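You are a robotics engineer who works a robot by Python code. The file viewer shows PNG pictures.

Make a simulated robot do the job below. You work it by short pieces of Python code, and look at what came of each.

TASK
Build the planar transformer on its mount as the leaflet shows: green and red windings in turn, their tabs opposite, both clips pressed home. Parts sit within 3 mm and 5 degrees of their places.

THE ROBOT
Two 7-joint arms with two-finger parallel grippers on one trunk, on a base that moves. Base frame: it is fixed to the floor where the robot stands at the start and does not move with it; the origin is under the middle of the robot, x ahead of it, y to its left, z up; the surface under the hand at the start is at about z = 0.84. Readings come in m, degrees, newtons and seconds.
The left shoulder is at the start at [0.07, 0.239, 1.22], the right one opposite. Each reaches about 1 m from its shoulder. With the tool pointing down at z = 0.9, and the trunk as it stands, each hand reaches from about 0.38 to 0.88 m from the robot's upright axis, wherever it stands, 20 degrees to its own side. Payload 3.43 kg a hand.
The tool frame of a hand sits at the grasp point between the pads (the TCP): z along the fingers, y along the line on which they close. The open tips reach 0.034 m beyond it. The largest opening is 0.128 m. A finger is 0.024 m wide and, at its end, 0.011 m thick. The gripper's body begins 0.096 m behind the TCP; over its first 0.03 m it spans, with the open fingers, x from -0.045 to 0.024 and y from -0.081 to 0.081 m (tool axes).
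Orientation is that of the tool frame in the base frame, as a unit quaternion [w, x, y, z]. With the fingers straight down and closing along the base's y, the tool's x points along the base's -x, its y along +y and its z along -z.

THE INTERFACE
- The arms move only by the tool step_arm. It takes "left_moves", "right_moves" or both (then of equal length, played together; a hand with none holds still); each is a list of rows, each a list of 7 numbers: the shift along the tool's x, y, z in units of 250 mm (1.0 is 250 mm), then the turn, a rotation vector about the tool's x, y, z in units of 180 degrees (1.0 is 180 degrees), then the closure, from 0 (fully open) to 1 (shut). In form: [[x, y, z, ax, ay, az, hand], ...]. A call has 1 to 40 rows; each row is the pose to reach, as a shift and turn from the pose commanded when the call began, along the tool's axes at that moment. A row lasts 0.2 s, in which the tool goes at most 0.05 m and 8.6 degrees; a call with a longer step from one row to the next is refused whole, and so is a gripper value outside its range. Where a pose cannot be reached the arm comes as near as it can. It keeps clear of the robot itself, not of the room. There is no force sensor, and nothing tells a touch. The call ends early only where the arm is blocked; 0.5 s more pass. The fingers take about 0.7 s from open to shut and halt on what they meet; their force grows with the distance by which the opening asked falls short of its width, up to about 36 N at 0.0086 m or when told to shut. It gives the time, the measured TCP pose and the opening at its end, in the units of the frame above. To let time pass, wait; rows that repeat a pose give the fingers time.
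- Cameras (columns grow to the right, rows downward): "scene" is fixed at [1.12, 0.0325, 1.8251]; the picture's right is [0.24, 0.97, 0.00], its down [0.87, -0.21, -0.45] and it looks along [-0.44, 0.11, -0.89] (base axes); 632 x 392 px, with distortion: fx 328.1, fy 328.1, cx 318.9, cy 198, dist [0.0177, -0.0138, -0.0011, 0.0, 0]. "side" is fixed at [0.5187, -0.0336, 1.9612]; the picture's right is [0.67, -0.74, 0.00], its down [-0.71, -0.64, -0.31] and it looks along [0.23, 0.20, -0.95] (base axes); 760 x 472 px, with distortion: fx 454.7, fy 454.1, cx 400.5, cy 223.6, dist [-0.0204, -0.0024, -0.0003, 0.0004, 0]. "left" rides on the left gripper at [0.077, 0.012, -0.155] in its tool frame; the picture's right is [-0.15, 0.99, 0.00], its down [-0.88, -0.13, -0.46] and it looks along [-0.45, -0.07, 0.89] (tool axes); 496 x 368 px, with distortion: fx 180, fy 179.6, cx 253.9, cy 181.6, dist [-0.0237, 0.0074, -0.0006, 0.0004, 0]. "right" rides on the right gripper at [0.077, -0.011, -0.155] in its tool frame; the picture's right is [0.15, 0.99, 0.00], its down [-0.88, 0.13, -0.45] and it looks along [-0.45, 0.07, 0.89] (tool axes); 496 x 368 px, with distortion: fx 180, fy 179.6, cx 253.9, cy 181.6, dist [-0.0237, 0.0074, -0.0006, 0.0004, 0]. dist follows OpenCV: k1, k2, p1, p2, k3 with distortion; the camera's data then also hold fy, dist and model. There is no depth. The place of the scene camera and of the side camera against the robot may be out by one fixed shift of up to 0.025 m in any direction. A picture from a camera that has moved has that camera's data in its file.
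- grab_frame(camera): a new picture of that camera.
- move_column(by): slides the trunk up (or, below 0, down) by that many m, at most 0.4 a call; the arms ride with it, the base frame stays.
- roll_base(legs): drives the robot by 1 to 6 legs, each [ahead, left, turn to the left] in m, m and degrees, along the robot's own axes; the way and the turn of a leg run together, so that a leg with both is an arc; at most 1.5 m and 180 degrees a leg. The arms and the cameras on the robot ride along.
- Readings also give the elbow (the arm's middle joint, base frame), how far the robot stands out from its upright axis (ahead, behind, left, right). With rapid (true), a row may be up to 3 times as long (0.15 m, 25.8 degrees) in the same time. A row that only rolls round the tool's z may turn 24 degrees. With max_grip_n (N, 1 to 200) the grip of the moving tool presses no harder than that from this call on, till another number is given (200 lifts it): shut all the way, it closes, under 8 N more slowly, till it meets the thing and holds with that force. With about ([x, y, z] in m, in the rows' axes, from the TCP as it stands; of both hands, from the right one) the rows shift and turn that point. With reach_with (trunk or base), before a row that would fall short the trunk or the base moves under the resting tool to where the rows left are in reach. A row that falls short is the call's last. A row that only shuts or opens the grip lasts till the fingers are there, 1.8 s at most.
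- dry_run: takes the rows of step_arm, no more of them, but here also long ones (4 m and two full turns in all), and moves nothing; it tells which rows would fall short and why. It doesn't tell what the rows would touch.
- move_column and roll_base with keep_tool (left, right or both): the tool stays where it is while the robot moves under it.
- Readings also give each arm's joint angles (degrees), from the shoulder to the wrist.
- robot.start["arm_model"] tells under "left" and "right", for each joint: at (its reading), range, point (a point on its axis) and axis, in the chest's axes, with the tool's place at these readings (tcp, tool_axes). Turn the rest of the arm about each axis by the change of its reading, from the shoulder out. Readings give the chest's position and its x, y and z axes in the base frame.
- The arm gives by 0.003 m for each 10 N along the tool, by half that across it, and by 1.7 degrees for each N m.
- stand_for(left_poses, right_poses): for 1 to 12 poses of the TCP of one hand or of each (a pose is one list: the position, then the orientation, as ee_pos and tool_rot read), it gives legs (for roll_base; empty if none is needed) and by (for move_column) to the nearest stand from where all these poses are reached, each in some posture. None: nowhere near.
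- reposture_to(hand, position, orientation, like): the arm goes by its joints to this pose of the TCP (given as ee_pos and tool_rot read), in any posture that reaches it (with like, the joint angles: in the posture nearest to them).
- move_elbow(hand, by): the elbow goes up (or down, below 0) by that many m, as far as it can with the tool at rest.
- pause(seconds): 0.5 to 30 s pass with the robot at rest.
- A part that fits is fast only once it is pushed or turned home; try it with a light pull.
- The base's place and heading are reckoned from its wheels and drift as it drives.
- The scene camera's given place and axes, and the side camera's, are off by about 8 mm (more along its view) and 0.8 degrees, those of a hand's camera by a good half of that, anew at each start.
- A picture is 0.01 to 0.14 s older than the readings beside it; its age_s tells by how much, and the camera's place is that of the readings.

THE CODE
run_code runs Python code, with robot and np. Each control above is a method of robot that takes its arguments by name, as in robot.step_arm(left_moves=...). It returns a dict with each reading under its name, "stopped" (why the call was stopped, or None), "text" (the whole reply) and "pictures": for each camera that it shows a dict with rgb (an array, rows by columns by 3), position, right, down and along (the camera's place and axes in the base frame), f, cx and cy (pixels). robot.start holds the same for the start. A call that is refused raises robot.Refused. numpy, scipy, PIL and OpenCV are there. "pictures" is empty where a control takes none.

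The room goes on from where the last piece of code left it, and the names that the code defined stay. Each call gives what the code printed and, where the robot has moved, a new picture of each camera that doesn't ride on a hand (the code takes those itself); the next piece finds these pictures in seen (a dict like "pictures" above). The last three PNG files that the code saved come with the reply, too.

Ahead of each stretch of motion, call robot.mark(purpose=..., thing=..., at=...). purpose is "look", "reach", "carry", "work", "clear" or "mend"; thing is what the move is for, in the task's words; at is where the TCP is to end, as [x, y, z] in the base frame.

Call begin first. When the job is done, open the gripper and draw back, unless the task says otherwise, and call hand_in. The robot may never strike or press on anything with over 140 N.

Request:
begin()

```text
The code runs in /workdir/runs/start0.
t: 0.0
left_ee_pos: [0.4552, 0.4162, 1.1369]
left_tool_rot: [-0.001, -0.001, 1.0, 0.0]
left_finger_gap: 0.1279
left_joint angles: [-18.5, 121.3, 23.8, 119.8, 117.0, -77.5, 38.5]
left_elbow: [0.1711, 0.5994, 1.4312]
right_ee_pos: [0.5994, -0.0622, 1.1757]
right_tool_rot: [-0.001, 0.001, 1.0, 0.0]
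right_finger_gap: 0.128
right_joint angles: [102.2, 20.9, -77.6, 91.1, -77.9, 106.2, -106.8]
right_elbow: [0.4716, -0.3607, 1.3145]
trunk travel left (down, up): [-0.7, 0.24]
robot x, y, heading: [0.0001, 0.001, 0.1]
stands out: [0.648, 0.299, 0.689, 0.436]
chest position: [0.0047, 0.0026, 1.2196]
chest axes: [[1.0, 0.0, -0.0037], [0.0, 1.0, -0.0013], [0.0037, 0.0013, 1.0]]
at 0 s; pictures: scene, side
```

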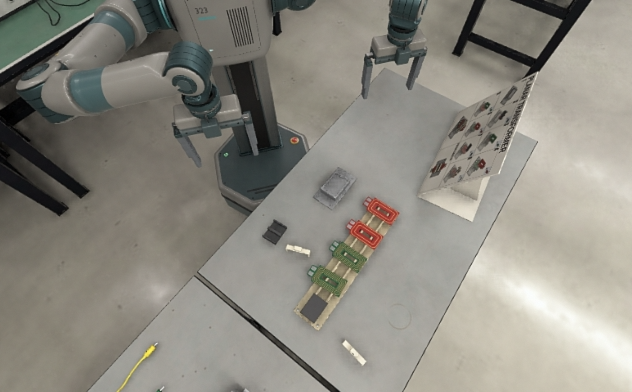

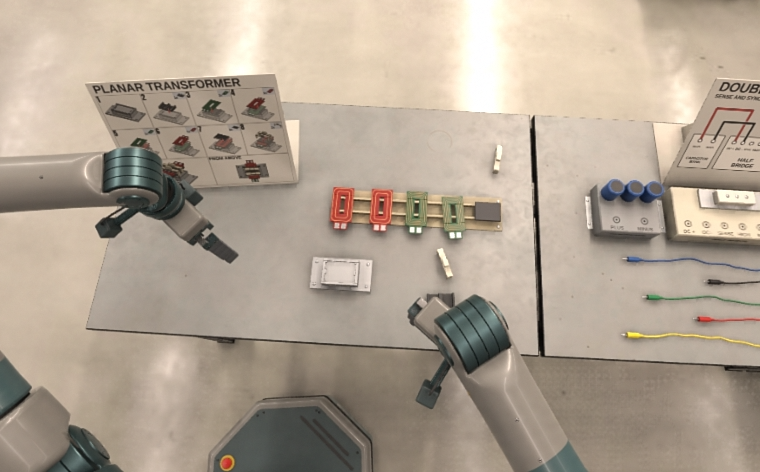

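```python
import numpy as np, cv2, json
from PIL import Image
print(robot.start.keys())
print({k:v for k,v in robot.start.items() if k not in ('pictures','text')})
P={}
for c in ['scene','side','left','right']:
    r=robot.grab_frame(camera=c)
    P[c]=r['pictures'][c]
    print(c,{k:v for k,v in P[c].items() if k!='rgb'})
def crop(p,box,s,name):
    im=Image.fromarray(p['rgb'] if isinstance(p,dict) else p).crop(box)
    im=im.resize((im.width*s,im.height*s),Image.LANCZOS); im.save(name)
crop(P['side'],(70,60,310,200),6,'a.png')
crop(P['side'],(295,130,535,320),5,'b.png')
Image.fromarray(np.hstack([P['left']['rgb'],P['right']['rgb']])).resize((1984,736),Image.LANCZOS).save('c.png')
```

```text
dict_keys(['stopped', 'text', 't', 'left_ee_pos', 'left_tool_rot', 'left_finger_gap', 'left_joint angles', 'left_elbow', 'right_ee_pos', 'right_tool_rot', 'right_finger_gap', 'right_joint angles', 'right_elbow', 'trunk travel left (down, up)', 'robot x, y, heading', 'stands out', 'chest position', 'chest axes', 'pictures', 'arm_model'])
{'stopped': None, 't': 0.0, 'left_ee_pos': [0.4552, 0.4162, 1.1369], 'left_tool_rot': [-0.001, -0.001, 1.0, 0.0], 'left_finger_gap': 0.1279, 'left_joint angles': [-18.5, 121.3, 23.8, 119.8, 117.0, -77.5, 38.5], 'left_elbow': [0.1711, 0.5994, 1.4312], 'right_ee_pos': [0.5994, -0.0622, 1.1757], 'right_tool_rot': [-0.001, 0.001, 1.0, 0.0], 'right_finger_gap': 0.128, 'right_joint angles': [102.2, 20.9, -77.6, 91.1, -77.9, 106.2, -106.8], 'right_elbow': [0.4716, -0.3607, 1.3145], 'trunk travel left (down, up)': [-0.7, 0.24], 'robot x, y, heading': [0.0001, 0.001, 0.1], 'stands out': [0.648, 0.299, 0.689, 0.436], 'chest position': [0.0047, 0.0026, 1.2196], 'chest axes': [[1.0, 0.0, -0.0037], [0.0, 1.0, -0.0013], [0.0037, 0.0013, 1.0]], 'arm_model': {'left':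 {'at': [-18.52, 121.3, 23.79, 119.85, 116.98, -77.54, 38.51], 'range': [[-66.0, 170.0], [-23.0, 147.0], [-147.0, 147.0], [2.0, 144.0], [-164.0, 164.0], [-115.0, 115.0], [-172.0, 172.0]], 'point': [[0.0655, 0.1617, 0.0008], [0.0655, 0.2378, 0.0009], [0.0865, 0.3476, 0.0645], [0.1673, 0.5968, 0.214], [0.2703, 0.5522, 0.2058], [0.4457, 0.4133, 0.1574], [0.446, 0.4134, 0.1024]], 'axis': [[0.0, -1.0, -0.0013], [0.9494, 0.0004, -0.3141], [-0.1632, -0.8538, -0.4944], [0.1374, 0.4765, -0.8683], [-0.7661, 0.6068, 0.2117], [-0.6218, -0.7831, -0.0057], [-0.0068, -0.0019, 1.0]], 'slides': [False, False, False, False, False, False, False], 'tcp': [0.4473, 0.4137, -0.0786], 'tool_axes': [[-1.0, -0.001, -0.0068], [-0.001, 1.0, 0.0019], [0.0068, 0.0019, -1.0]]}, 'right': {'at': [102.23, 20.91, -77.6, 91.14, -77.91, 106.15, -106.76], 'range': [[-66.0, 170.0], [-23.0, 147.0], [-147.0, 147.0], [2.0, 144.0], [-164.0, 164.0], [-115.0, 115.0], [-172.0, 172.0]], 'point': [[0.0655, -0.1649, 0.0004], [0.0655, -0.241, 0.0003], [0.1827, -0.2869, 0.0261], [0.4659, -0.3643, 0.0957], [0.5256, -0.2764, 0.1328], [0.5887, -0.066, 0.1973], [0.5891, -0.0659, 0.1423]], 'axis': [[0.0, -1.0, -0.0013], [0.2155, 0.0013, -0.9765], [0.9122, -0.3572, 0.2008], [-0.2853, -0.2018, 0.937], [0.276, 0.9189, 0.2819], [-0.9572, 0.2892, -0.0057], [0.0066, 0.0021, -1.0]], 'slides': [False, False, False, False, False, False, False], 'tcp': [0.5903, -0.0656, -0.0387], 'tool_axes': [[-1.0, 0.0009, -0.0066], [0.0009, 1.0, 0.0021], [0.0066, 0.0021, -1.0]]}}}
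scene {'position': array([1.12  , 0.0325, 1.8251]), 'right': array([0.2379, 0.9713, 0.    ]), 'down': array([ 0.8656, -0.212 , -0.4537]), 'along': array([-0.4406,  0.1079, -0.8912]), 'f': 328.1, 'cx': 318.9, 'cy': 198.0, 'fy': 328.1, 'dist': array([ 0.0177, -0.0138, -0.0011,  0.    ,  0.    ]), 'model': 'radial', 'age_s': 0.037}
side {'position': array([ 0.5187, -0.0336,  1.9612]), 'right': array([ 0.6686, -0.7437,  0.    ]), 'down': array([-0.7079, -0.6364, -0.3065]), 'along': array([ 0.2279,  0.2049, -0.9519]), 'f': 454.7, 'cx': 400.5, 'cy': 223.6, 'fy': 454.1, 'dist': array([-0.0204, -0.0024, -0.0003,  0.0004,  0.    ]), 'model': 'radial', 'age_s': 0.033}
left {'position': array([0.3785, 0.4278, 1.2924]), 'right': array([ 1.458e-01,  9.893e-01, -3.000e-04]), 'down': array([ 0.8809, -0.1296,  0.4552]), 'along': array([ 0.4504, -0.0666, -0.8903]), 'f': 180.0, 'cx': 253.9, 'cy': 181.6, 'fy': 179.6, 'dist': array([-0.0237,  0.0074, -0.0006,  0.0004,  0.    ]), 'model': 'radial', 'age_s': 0.017}
right {'position': array([ 0.5215, -0.0733,  1.3315]), 'right': array([-1.459e-01,  9.893e-01,  2.000e-04]), 'down': array([0.8806, 0.1298, 0.4557]), 'along': array([ 0.4508,  0.0667, -0.8901]), 'f': 180.0, 'cx': 253.9, 'cy': 181.6, 'fy': 179.6, 'dist': array([-0.0237,  0.0074, -0.0006,  0.0004,  0.    ]), 'model': 'radial', 'age_s': 0.027}
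at 0 s; pictures: a.png, b.png, c.png
```

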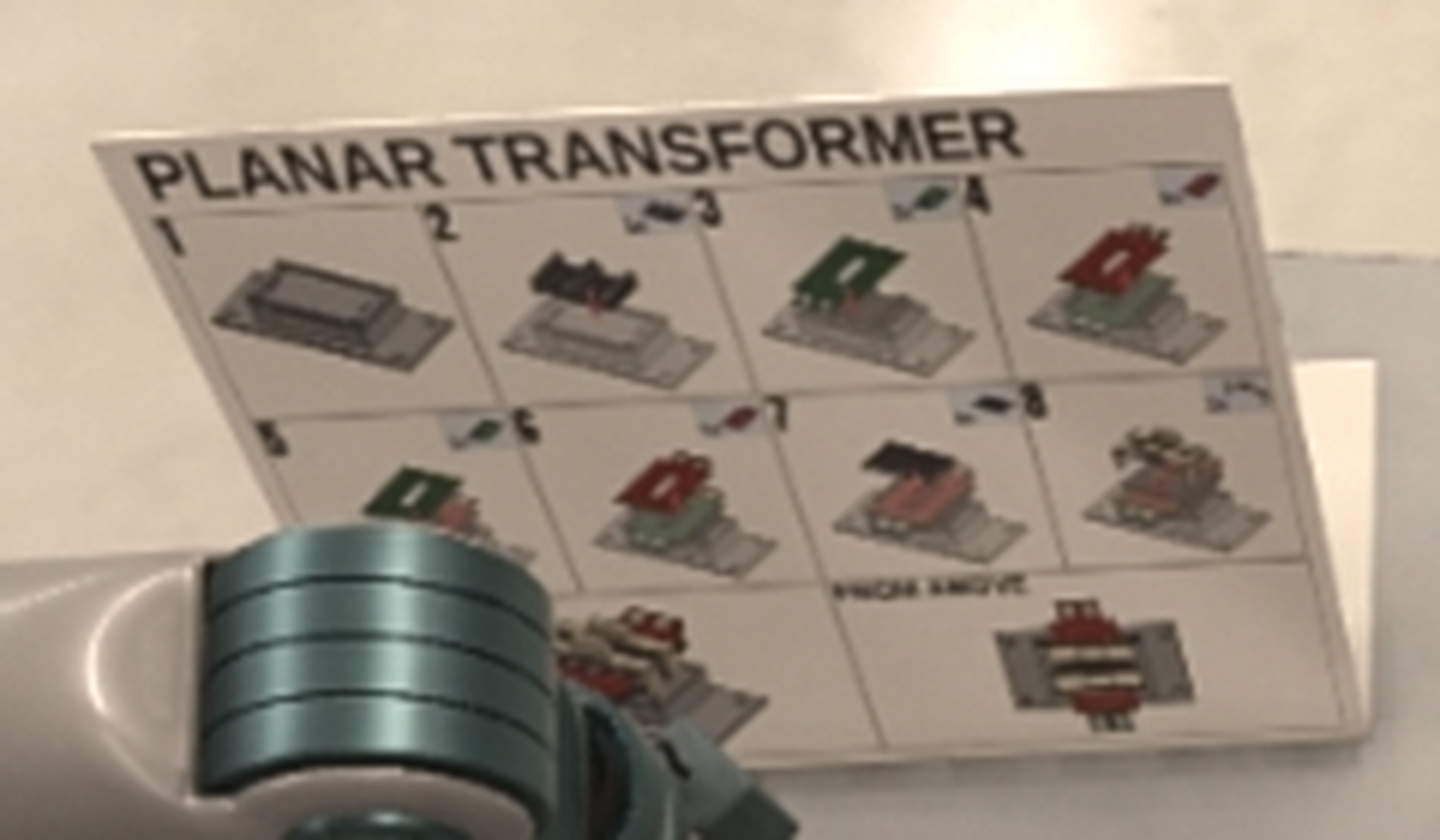

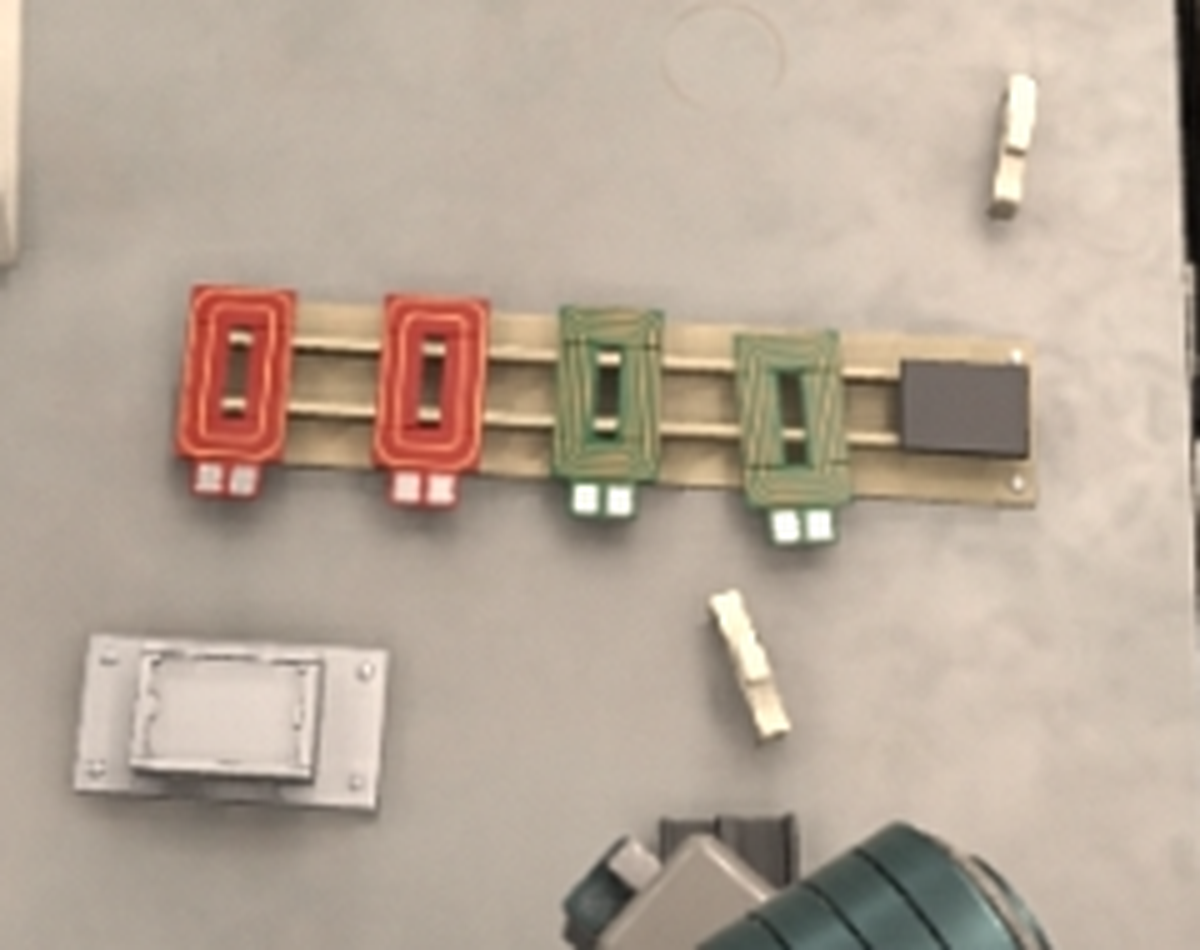

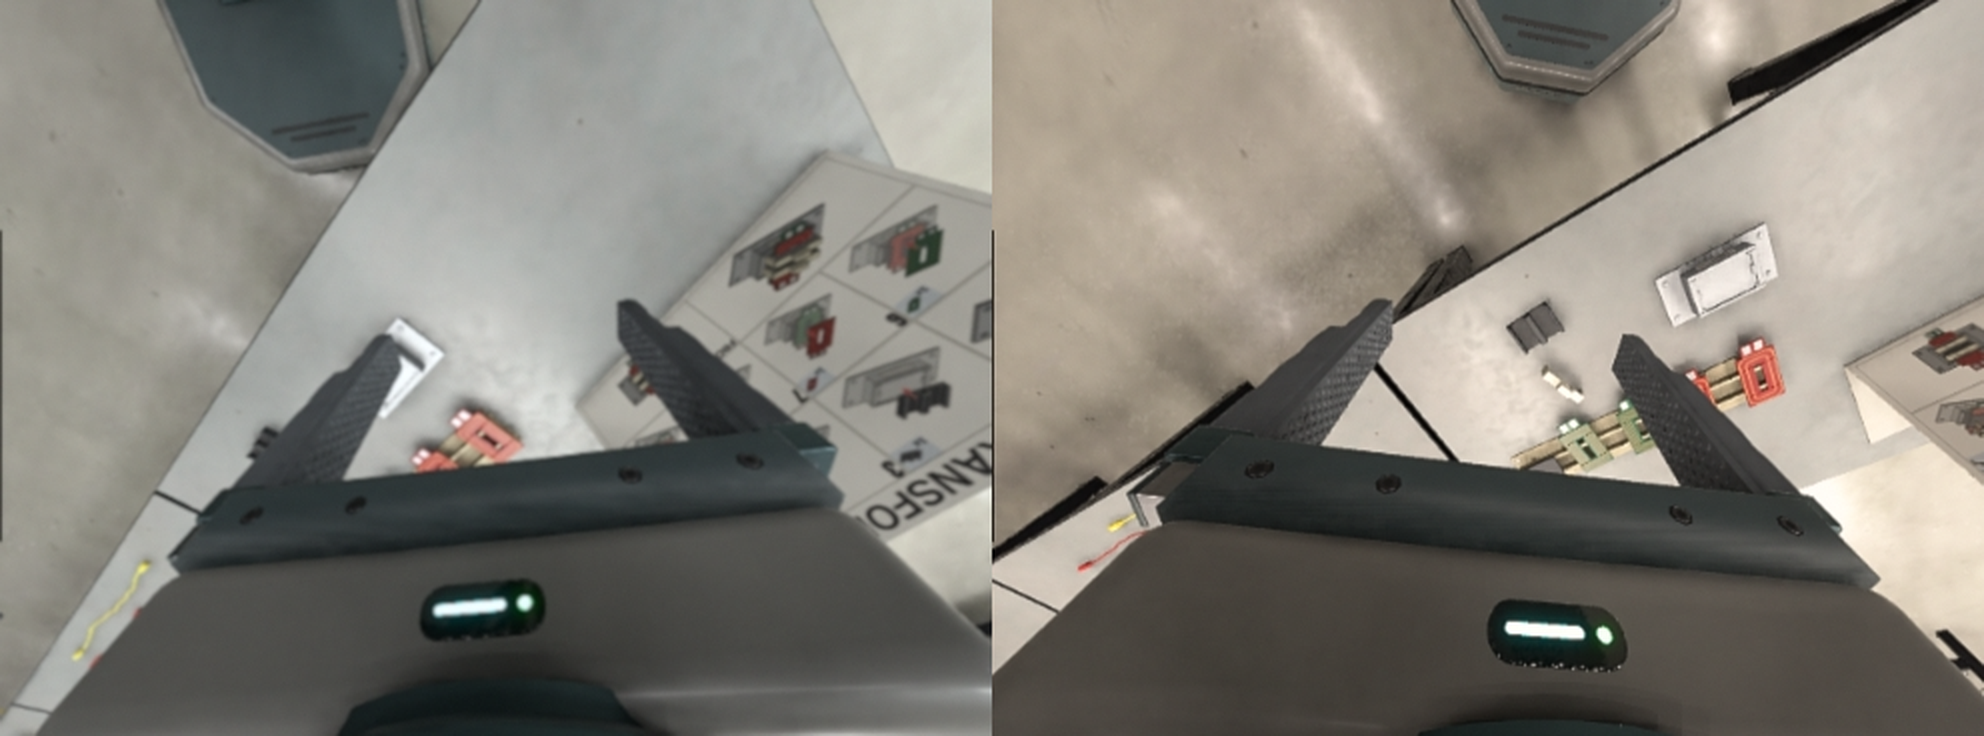

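```python
crop(P['scene'],(250,155,420,375),6,'a.png')
im=Image.fromarray(P['left']['rgb']).crop((280,60,496,290)).rotate(135,Image.BICUBIC,expand=False) 
im=Image.fromarray(P['left']['rgb']).crop((280,60,496,290)); im=im.resize((im.width*6,im.height*6),Image.LANCZOS).rotate(-125,Image.BICUBIC,expand=True); im.save('b.png')
crop(P['right'],(240,100,410,245),8,'c.png')
```

```text
at 0 s; pictures: a.png, b.png, c.png
```

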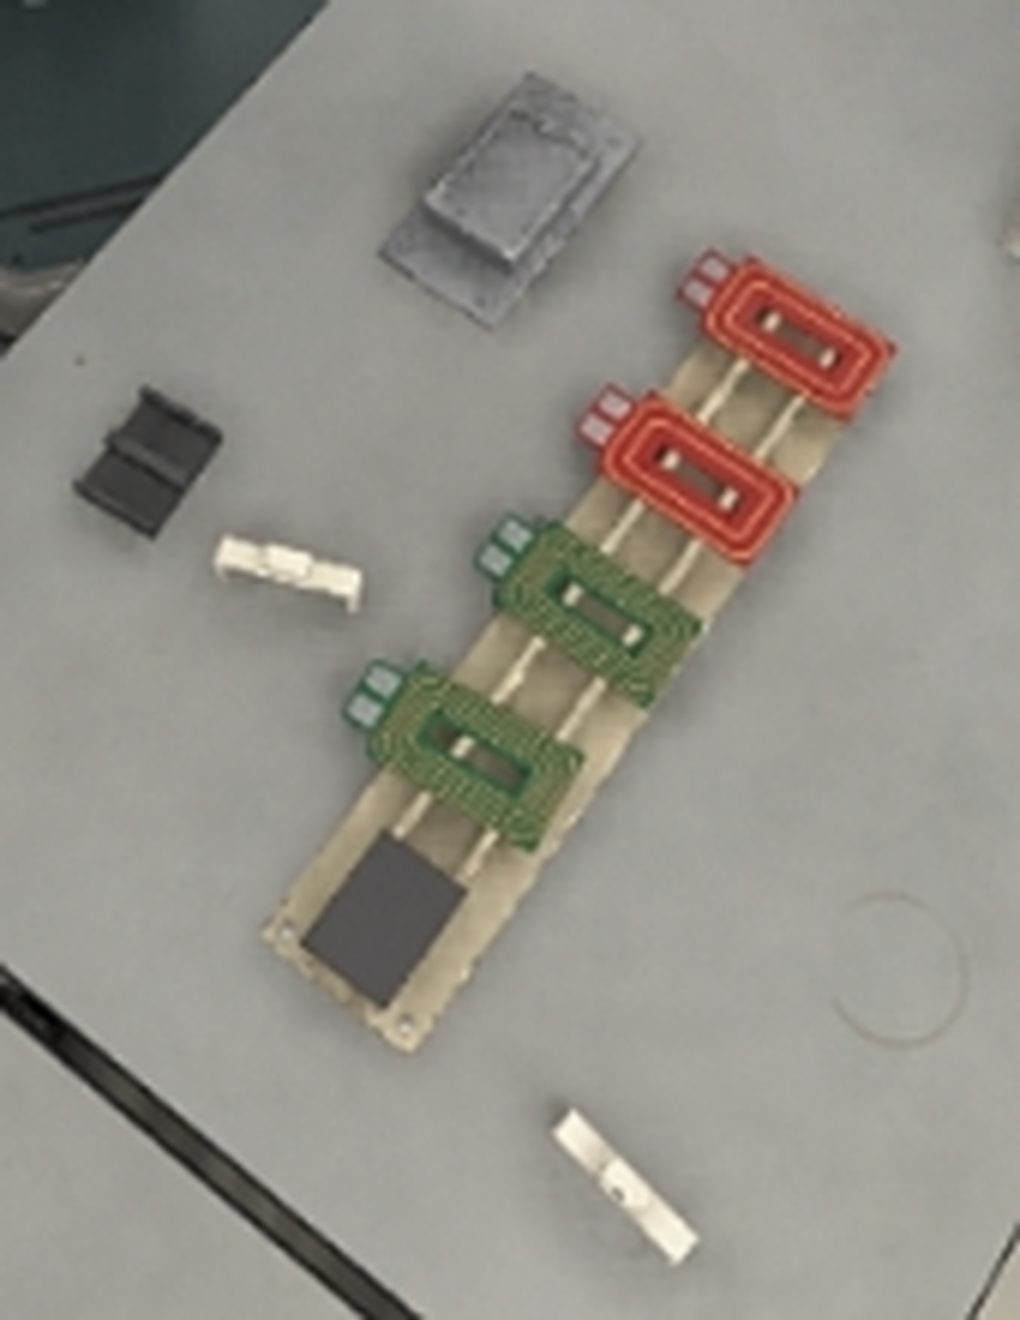

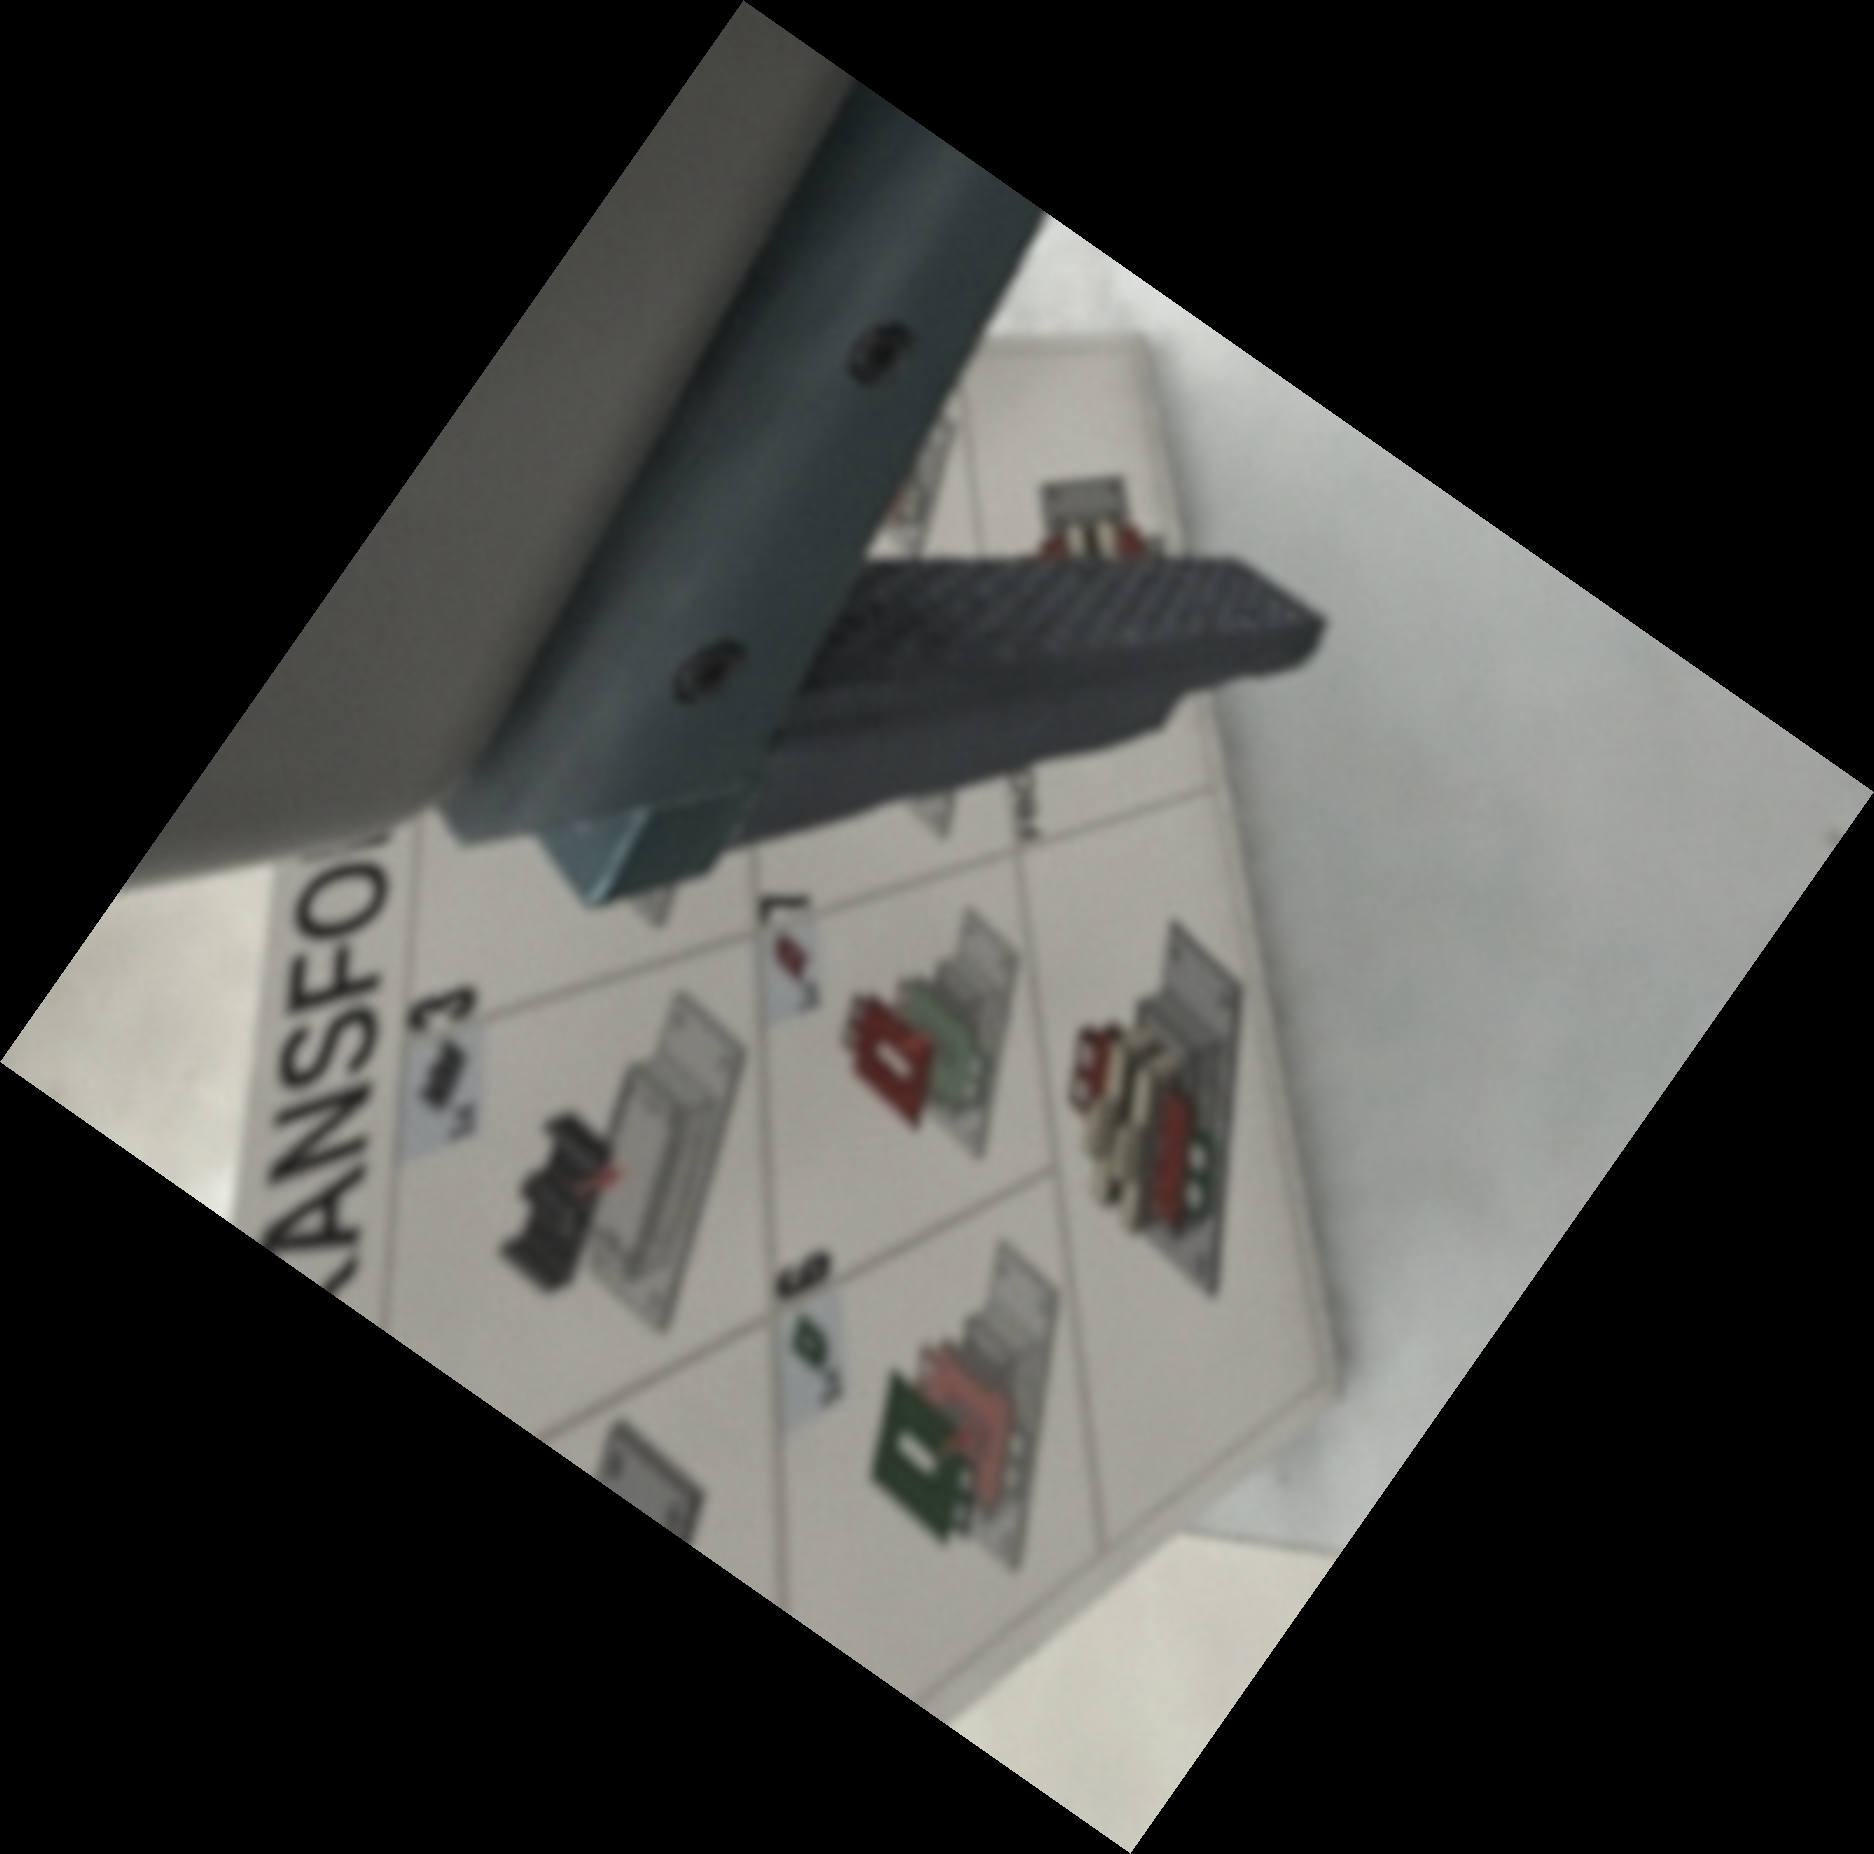

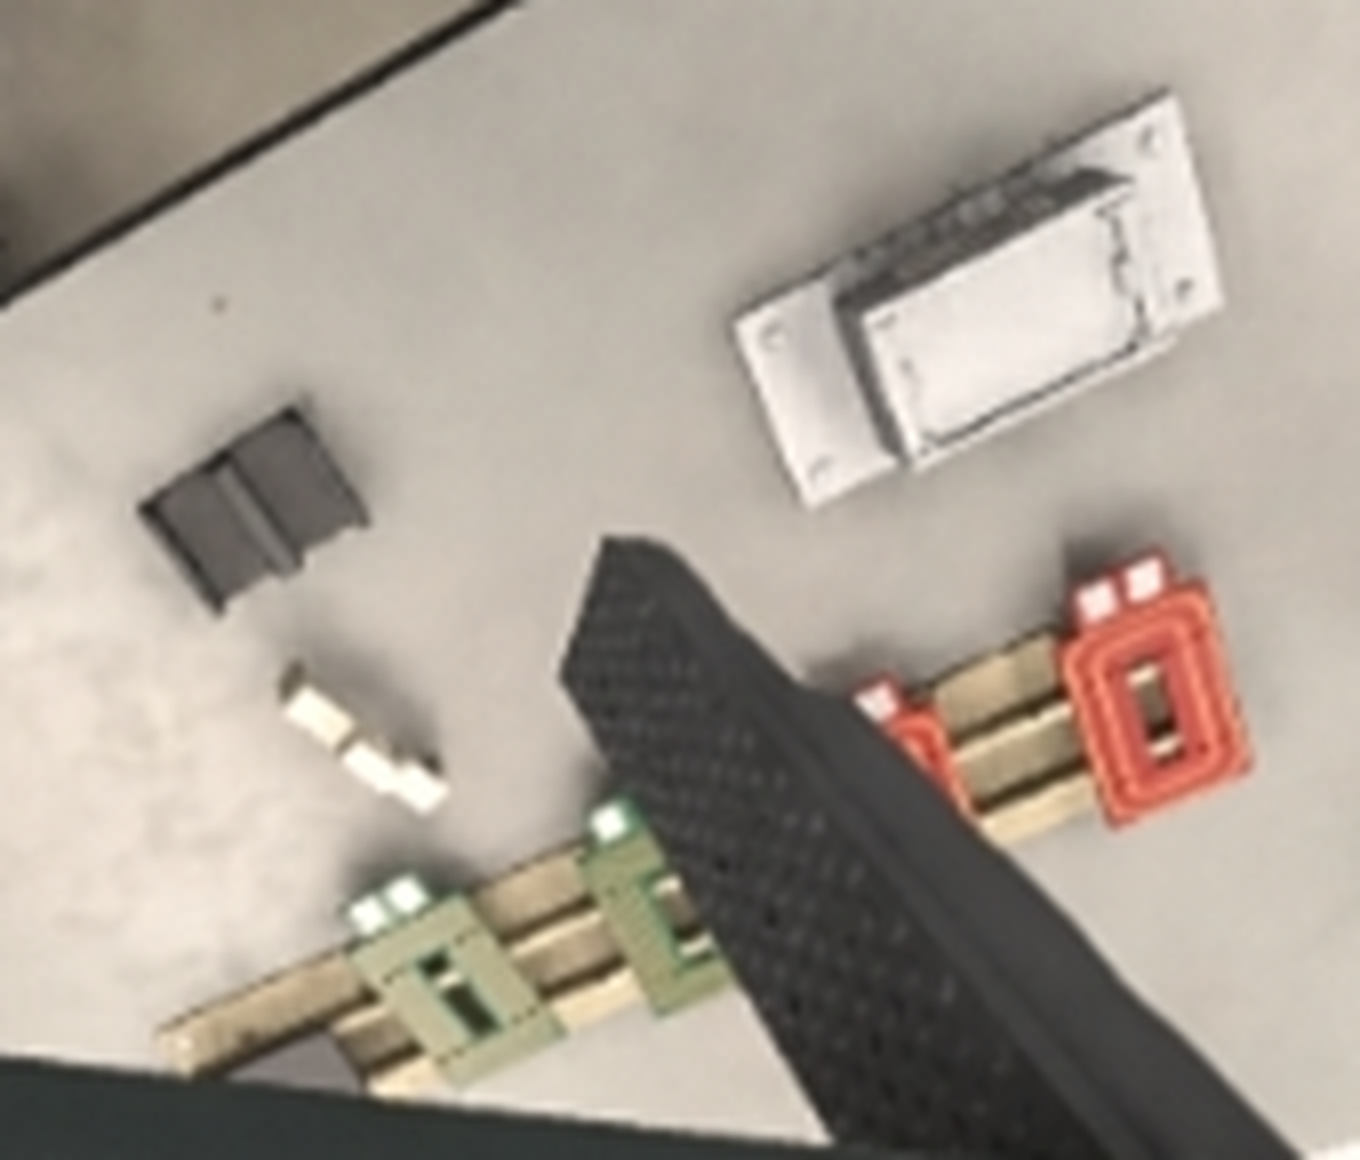

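```python
from scipy.spatial.transform import Rotation as Rot
from scipy.optimize import least_squares
def camR(p): return np.array([p['right'],p['down'],p['along']],float)
def proj(p,X):
    X=np.asarray(X,float); sh=X.shape[:-1]
    Xc=(X.reshape(-1,3)-p['position'])@camR(p).T
    x=Xc[:,0]/Xc[:,2]; y=Xc[:,1]/Xc[:,2]
    k1,k2,p1,p2,k3=p['dist']; r2=x*x+y*y
    d=1+k1*r2+k2*r2*r2+k3*r2**3
    xd=x*d+2*p1*x*y+p2*(r2+2*x*x); yd=y*d+p1*(r2+2*y*y)+2*p2*x*y
    return np.stack([p['f']*xd+p['cx'],p['fy']*yd+p['cy']],-1).reshape(sh+(2,))
def ray(p,uv):
    K=np.array([[p['f'],0,p['cx']],[0,p['fy'],p['cy']],[0,0,1]])
    n=cv2.undistortPoints(np.array(uv,float).reshape(-1,1,2),K,np.array(p['dist'])).reshape(-1,2)
    d=np.c_[n,np.ones(len(n))]@camR(p)
    return d/np.linalg.norm(d,axis=1)[:,None]
def onz(p,uv,z):
    d=ray(p,uv); t=(z-p['position'][2])/d[:,2]
    return p['position']+d*t[:,None]
def tri(obs):
    A=np.zeros((3,3)); b=np.zeros(3)
    for p,uv in obs:
        d=ray(p,uv)[0]; M=np.eye(3)-np.outer(d,d); A+=M; b+=M@p['position']
    X=np.linalg.solve(A,b)
    return X,[np.round(proj(p,X)-uv,2) for p,uv in obs]
def ortho(p,c,ang,w,h,z,res=0.00025,grid=0.01):
    # picture right = direction ang (deg), picture up = ang+90
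    a=np.radians(ang); e1=np.array([np.cos(a),np.sin(a),0]); e2=np.array([-np.sin(a),np.cos(a),0])
    W=int(w/res);H=int(h/res)
    u=(np.arange(W)-W/2+.5)*res; v=-(np.arange(H)-H/2+.5)*res
    X=np.array([c[0],c[1],z])+u[None,:,None]*e1+v[:,None,None]*e2
    uv=proj(p,X).astype(np.float32)
    im=cv2.remap(p['rgb'],uv[...,0],uv[...,1],cv2.INTER_CUBIC)
    if grid:
        for k in range(-int(w/2/grid),int(w/2/grid)+1):
            x=int(W/2+k*grid/res); cv2.line(im,(x,0),(x,8 if k%5 else 20),(0,0,255),1)
            if k%5==0: cv2.putText(im,str(int(round(k*grid*1000))),(x+2,30),0,0.4,(0,0,255))
        for k in range(-int(h/2/grid),int(h/2/grid)+1):
            y=int(H/2-k*grid/res); cv2.line(im,(0,y),(8 if k%5 else 20,y),(0,0,255),1)
            if k%5==0: cv2.putText(im,str(int(round(k*grid*1000))),(22,y+4),0,0.4,(0,0,255))
    return im
def save(im,n): Image.fromarray(im).save(n)
def cp(x,y,box,s): return np.array([box[0]+(x+.5)/s-.5,box[1]+(y+.5)/s-.5])
sb=(295,130);cb=(250,155);rb=(240,100)
# mount base corners: side, scene, right
pts={'m_farleft':[(91,634),(643,140),(1222,303)],'m_farright':[(389,650),(490,326),(808,508)],'m_nearright':[(377,810),(378,256),(732,322)],'m_nearleft':[(74,791),(530,72),(1172,90)],
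'red1 farleft':[(193,284),(897,348),(1254,768)],'red1 farright':[(298,291),(850,420),(1115,828)],
'g2 farright':[(837,331),(535,851),(455,1083)],'g2 farleft':[(734,335),(584,757),(566,1030)],
}
for k,(a,b,c) in pts.items():
    o=[(P['side'],cp(*a,sb,5)),(P['scene'],cp(*b,cb,6)),(P['right'],cp(*c,rb,8))]
    print(k,tri(o),tri(o[:2])[0],[np.round(onz(p,uv,0.84)[0,:2],4) for p,uv in o])
```

```text
m_farleft (array([0.57917724, 0.31009908, 0.84022441]), [array([ 2.81, -0.48]), array([ 2.53, -2.88]), array([-3.37, -0.7 ])]) [0.57495144 0.31245324 0.81887764] [array([0.5735, 0.3146]), array([0.5882, 0.2982]), array([0.5796, 0.3206])]
m_farright (array([0.67341297, 0.19427648, 0.8391761 ]), [array([ 2.  , -0.73]), array([ 2.93, -2.98]), array([-3.82, -0.52])]) [0.67172758 0.19280352 0.81966346] [array([0.6685, 0.1966]), array([0.6821, 0.1819]), array([0.6731, 0.2056])]
m_nearright (array([0.61221566, 0.14525328, 0.83247124]), [array([ 2.22, -1.51]), array([ 3.01, -3.08]), array([-4.37, -0.88])]) [0.60822049 0.14266312 0.80901787] [array([0.6051, 0.1456]), array([0.6252, 0.1318]), array([0.6114, 0.1548])]
m_nearleft (array([0.51767606, 0.25958288, 0.84001607]), [array([ 3.  , -0.73]), array([ 2.7 , -3.05]), array([-4.  , -0.66])]) [0.51190715 0.26083693 0.81696146] [array([0.5114, 0.2638]), array([0.5278, 0.2468]), array([0.5176, 0.2707])]
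red1 farleft (array([0.7459458 , 0.40098102, 0.85483723]), [array([ 2.12, -0.18]), array([ 2.42, -2.84]), array([-2.97, -0.64])]) [0.74537978 0.40440765 0.83612389] [array([0.7448, 0.4107]), array([0.7482, 0.3953]), array([0.7538, 0.4267])]
red1 farright (array([0.78028369, 0.35996385, 0.85433785]), [array([ 1.45, -0.85]), array([ 1.83, -2.54]), array([-2.81, -0.71])]) [0.78012934 0.36256764 0.83572903] [array([0.7793, 0.3662]), array([0.7824, 0.356 ]), array([0.7894, 0.3836])]
g2 farright (array([0.9563782 , 0.13783342, 0.84510253]), [array([ 1.2 , -1.34]), array([ 1.9 , -2.13]), array([-1.98, -0.82])]) [0.95785413 0.13634355 0.82875692] [array([0.9533, 0.1385]), array([0.9601, 0.1313]), array([0.9638, 0.1482])]
g2 farleft (array([0.91777636, 0.17538061, 0.84725872]), [array([ 1.52, -1.17]), array([ 2.48, -2.61]), array([-2.53, -0.84])]) [0.91920146 0.17404448 0.82911657] [array([0.9151, 0.1776]), array([0.9221, 0.167 ]), array([0.9262, 0.1892])]
at 0 s; pictures: none, as the robot has not moved
```

```python
def q2R(q): return Rot.from_quat([q[1],q[2],q[3],q[0]]).as_matrix()
def R2q(R):
    q=Rot.from_matrix(R).as_quat(); return [q[3],q[0],q[1],q[2]]
r=robot.grab_frame(camera='right'); print(r['text'])
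pos=np.array(r['right_ee_pos']); R=q2R(r['right_tool_rot'])
p=r['pictures']['right']
print(R.T@(p['position']-pos), camR(p)@R)
def overlay(p,box,s,polys,name=None,rgb=None):
    im=np.array(Image.fromarray(p['rgb'] if rgb is None else rgb).crop(box).resize(((box[2]-box[0])*s,(box[3]-box[1])*s),Image.BICUBIC))
    for poly in polys:
        uv=(proj(p,np.array(poly))-box[:2]+.5)*s-.5
        if len(uv)==1: cv2.circle(im,tuple((uv[0]*16).astype(int)),40,(0,255,255),1,cv2.LINE_AA,4)
        else: cv2.polylines(im,[(uv*16).astype(np.int32)],True,(0,255,255),1,cv2.LINE_AA,4)
    if name: save(im,name)
    return im
polys=[[pos+R@np.array(v) for v in [(-.012,s*.064,.034),(.012,s*.064,.034),(.012,s*.064,-.03),(-.012,s*.064,-.03)]] for s in(-1,1)]
overlay(p,(120,135,400,255),6,polys,'a.png')
save(ortho(P['side'],(0.80,0.17),-48,0.6,0.55,0.85,0.0005),'b.png')
save(ortho(P['scene'],(0.80,0.17),-48,0.6,0.55,0.85,0.0005),'c.png')
```

```text
taken
Traceback (most recent call last):
  File "code4", line 6, in <module>
    pos=np.array(r['right_ee_pos']); R=q2R(r['right_tool_rot'])
                 ~^^^^^^^^^^^^^^^^
KeyError: 'right_ee_pos'
at 0 s; pictures: none, as the robot has not moved
```

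```python
print(r.keys())
S=robot.start
pos=np.array(S['right_ee_pos']); R=q2R(S['right_tool_rot'])
p=r['pictures']['right']
print(R.T@(p['position']-pos), camR(p)@R)
def overlay(p,box,s,polys,name=None,rgb=None):
    im=np.array(Image.fromarray(p['rgb'] if rgb is None else rgb).crop(box).resize(((box[2]-box[0])*s,(box[3]-box[1])*s),Image.BICUBIC))
    for poly in polys:
        uv=(proj(p,np.array(poly))-box[:2]+.5)*s-.5
        if len(uv)==1: cv2.circle(im,tuple(int(v) for v in uv[0]*16),40,(0,255,255),1,cv2.LINE_AA,4)
        else: cv2.polylines(im,[(uv*16).astype(np.int32)],True,(0,255,255),1,cv2.LINE_AA,4)
    if name: save(im,name)
    return im
polys=[[pos+R@np.array(v) for v in [(-.012,s*.064,.034),(.012,s*.064,.034),(.012,s*.064,-.03),(-.012,s*.064,-.03)]] for s in(-1,1)]
overlay(p,(120,135,400,255),6,polys,'a.png')
save(ortho(P['side'],(0.80,0.17),-48,0.6,0.55,0.85,0.0005),'b.png')
save(ortho(P['scene'],(0.80,0.17),-48,0.6,0.55,0.85,0.0005),'c.png')
```

```text
dict_keys(['stopped', 'text', 'taken', 'pictures'])
[ 0.07818909 -0.01125609 -0.15564391] [[ 1.47878412e-01  9.89006222e-01  9.37784124e-05]
 [-8.79425480e-01  1.31560025e-01 -4.57460025e-01]
 [-4.52444994e-01  6.76032450e-02  8.89196755e-01]]
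at 0 s; pictures: a.png, b.png, c.png
```

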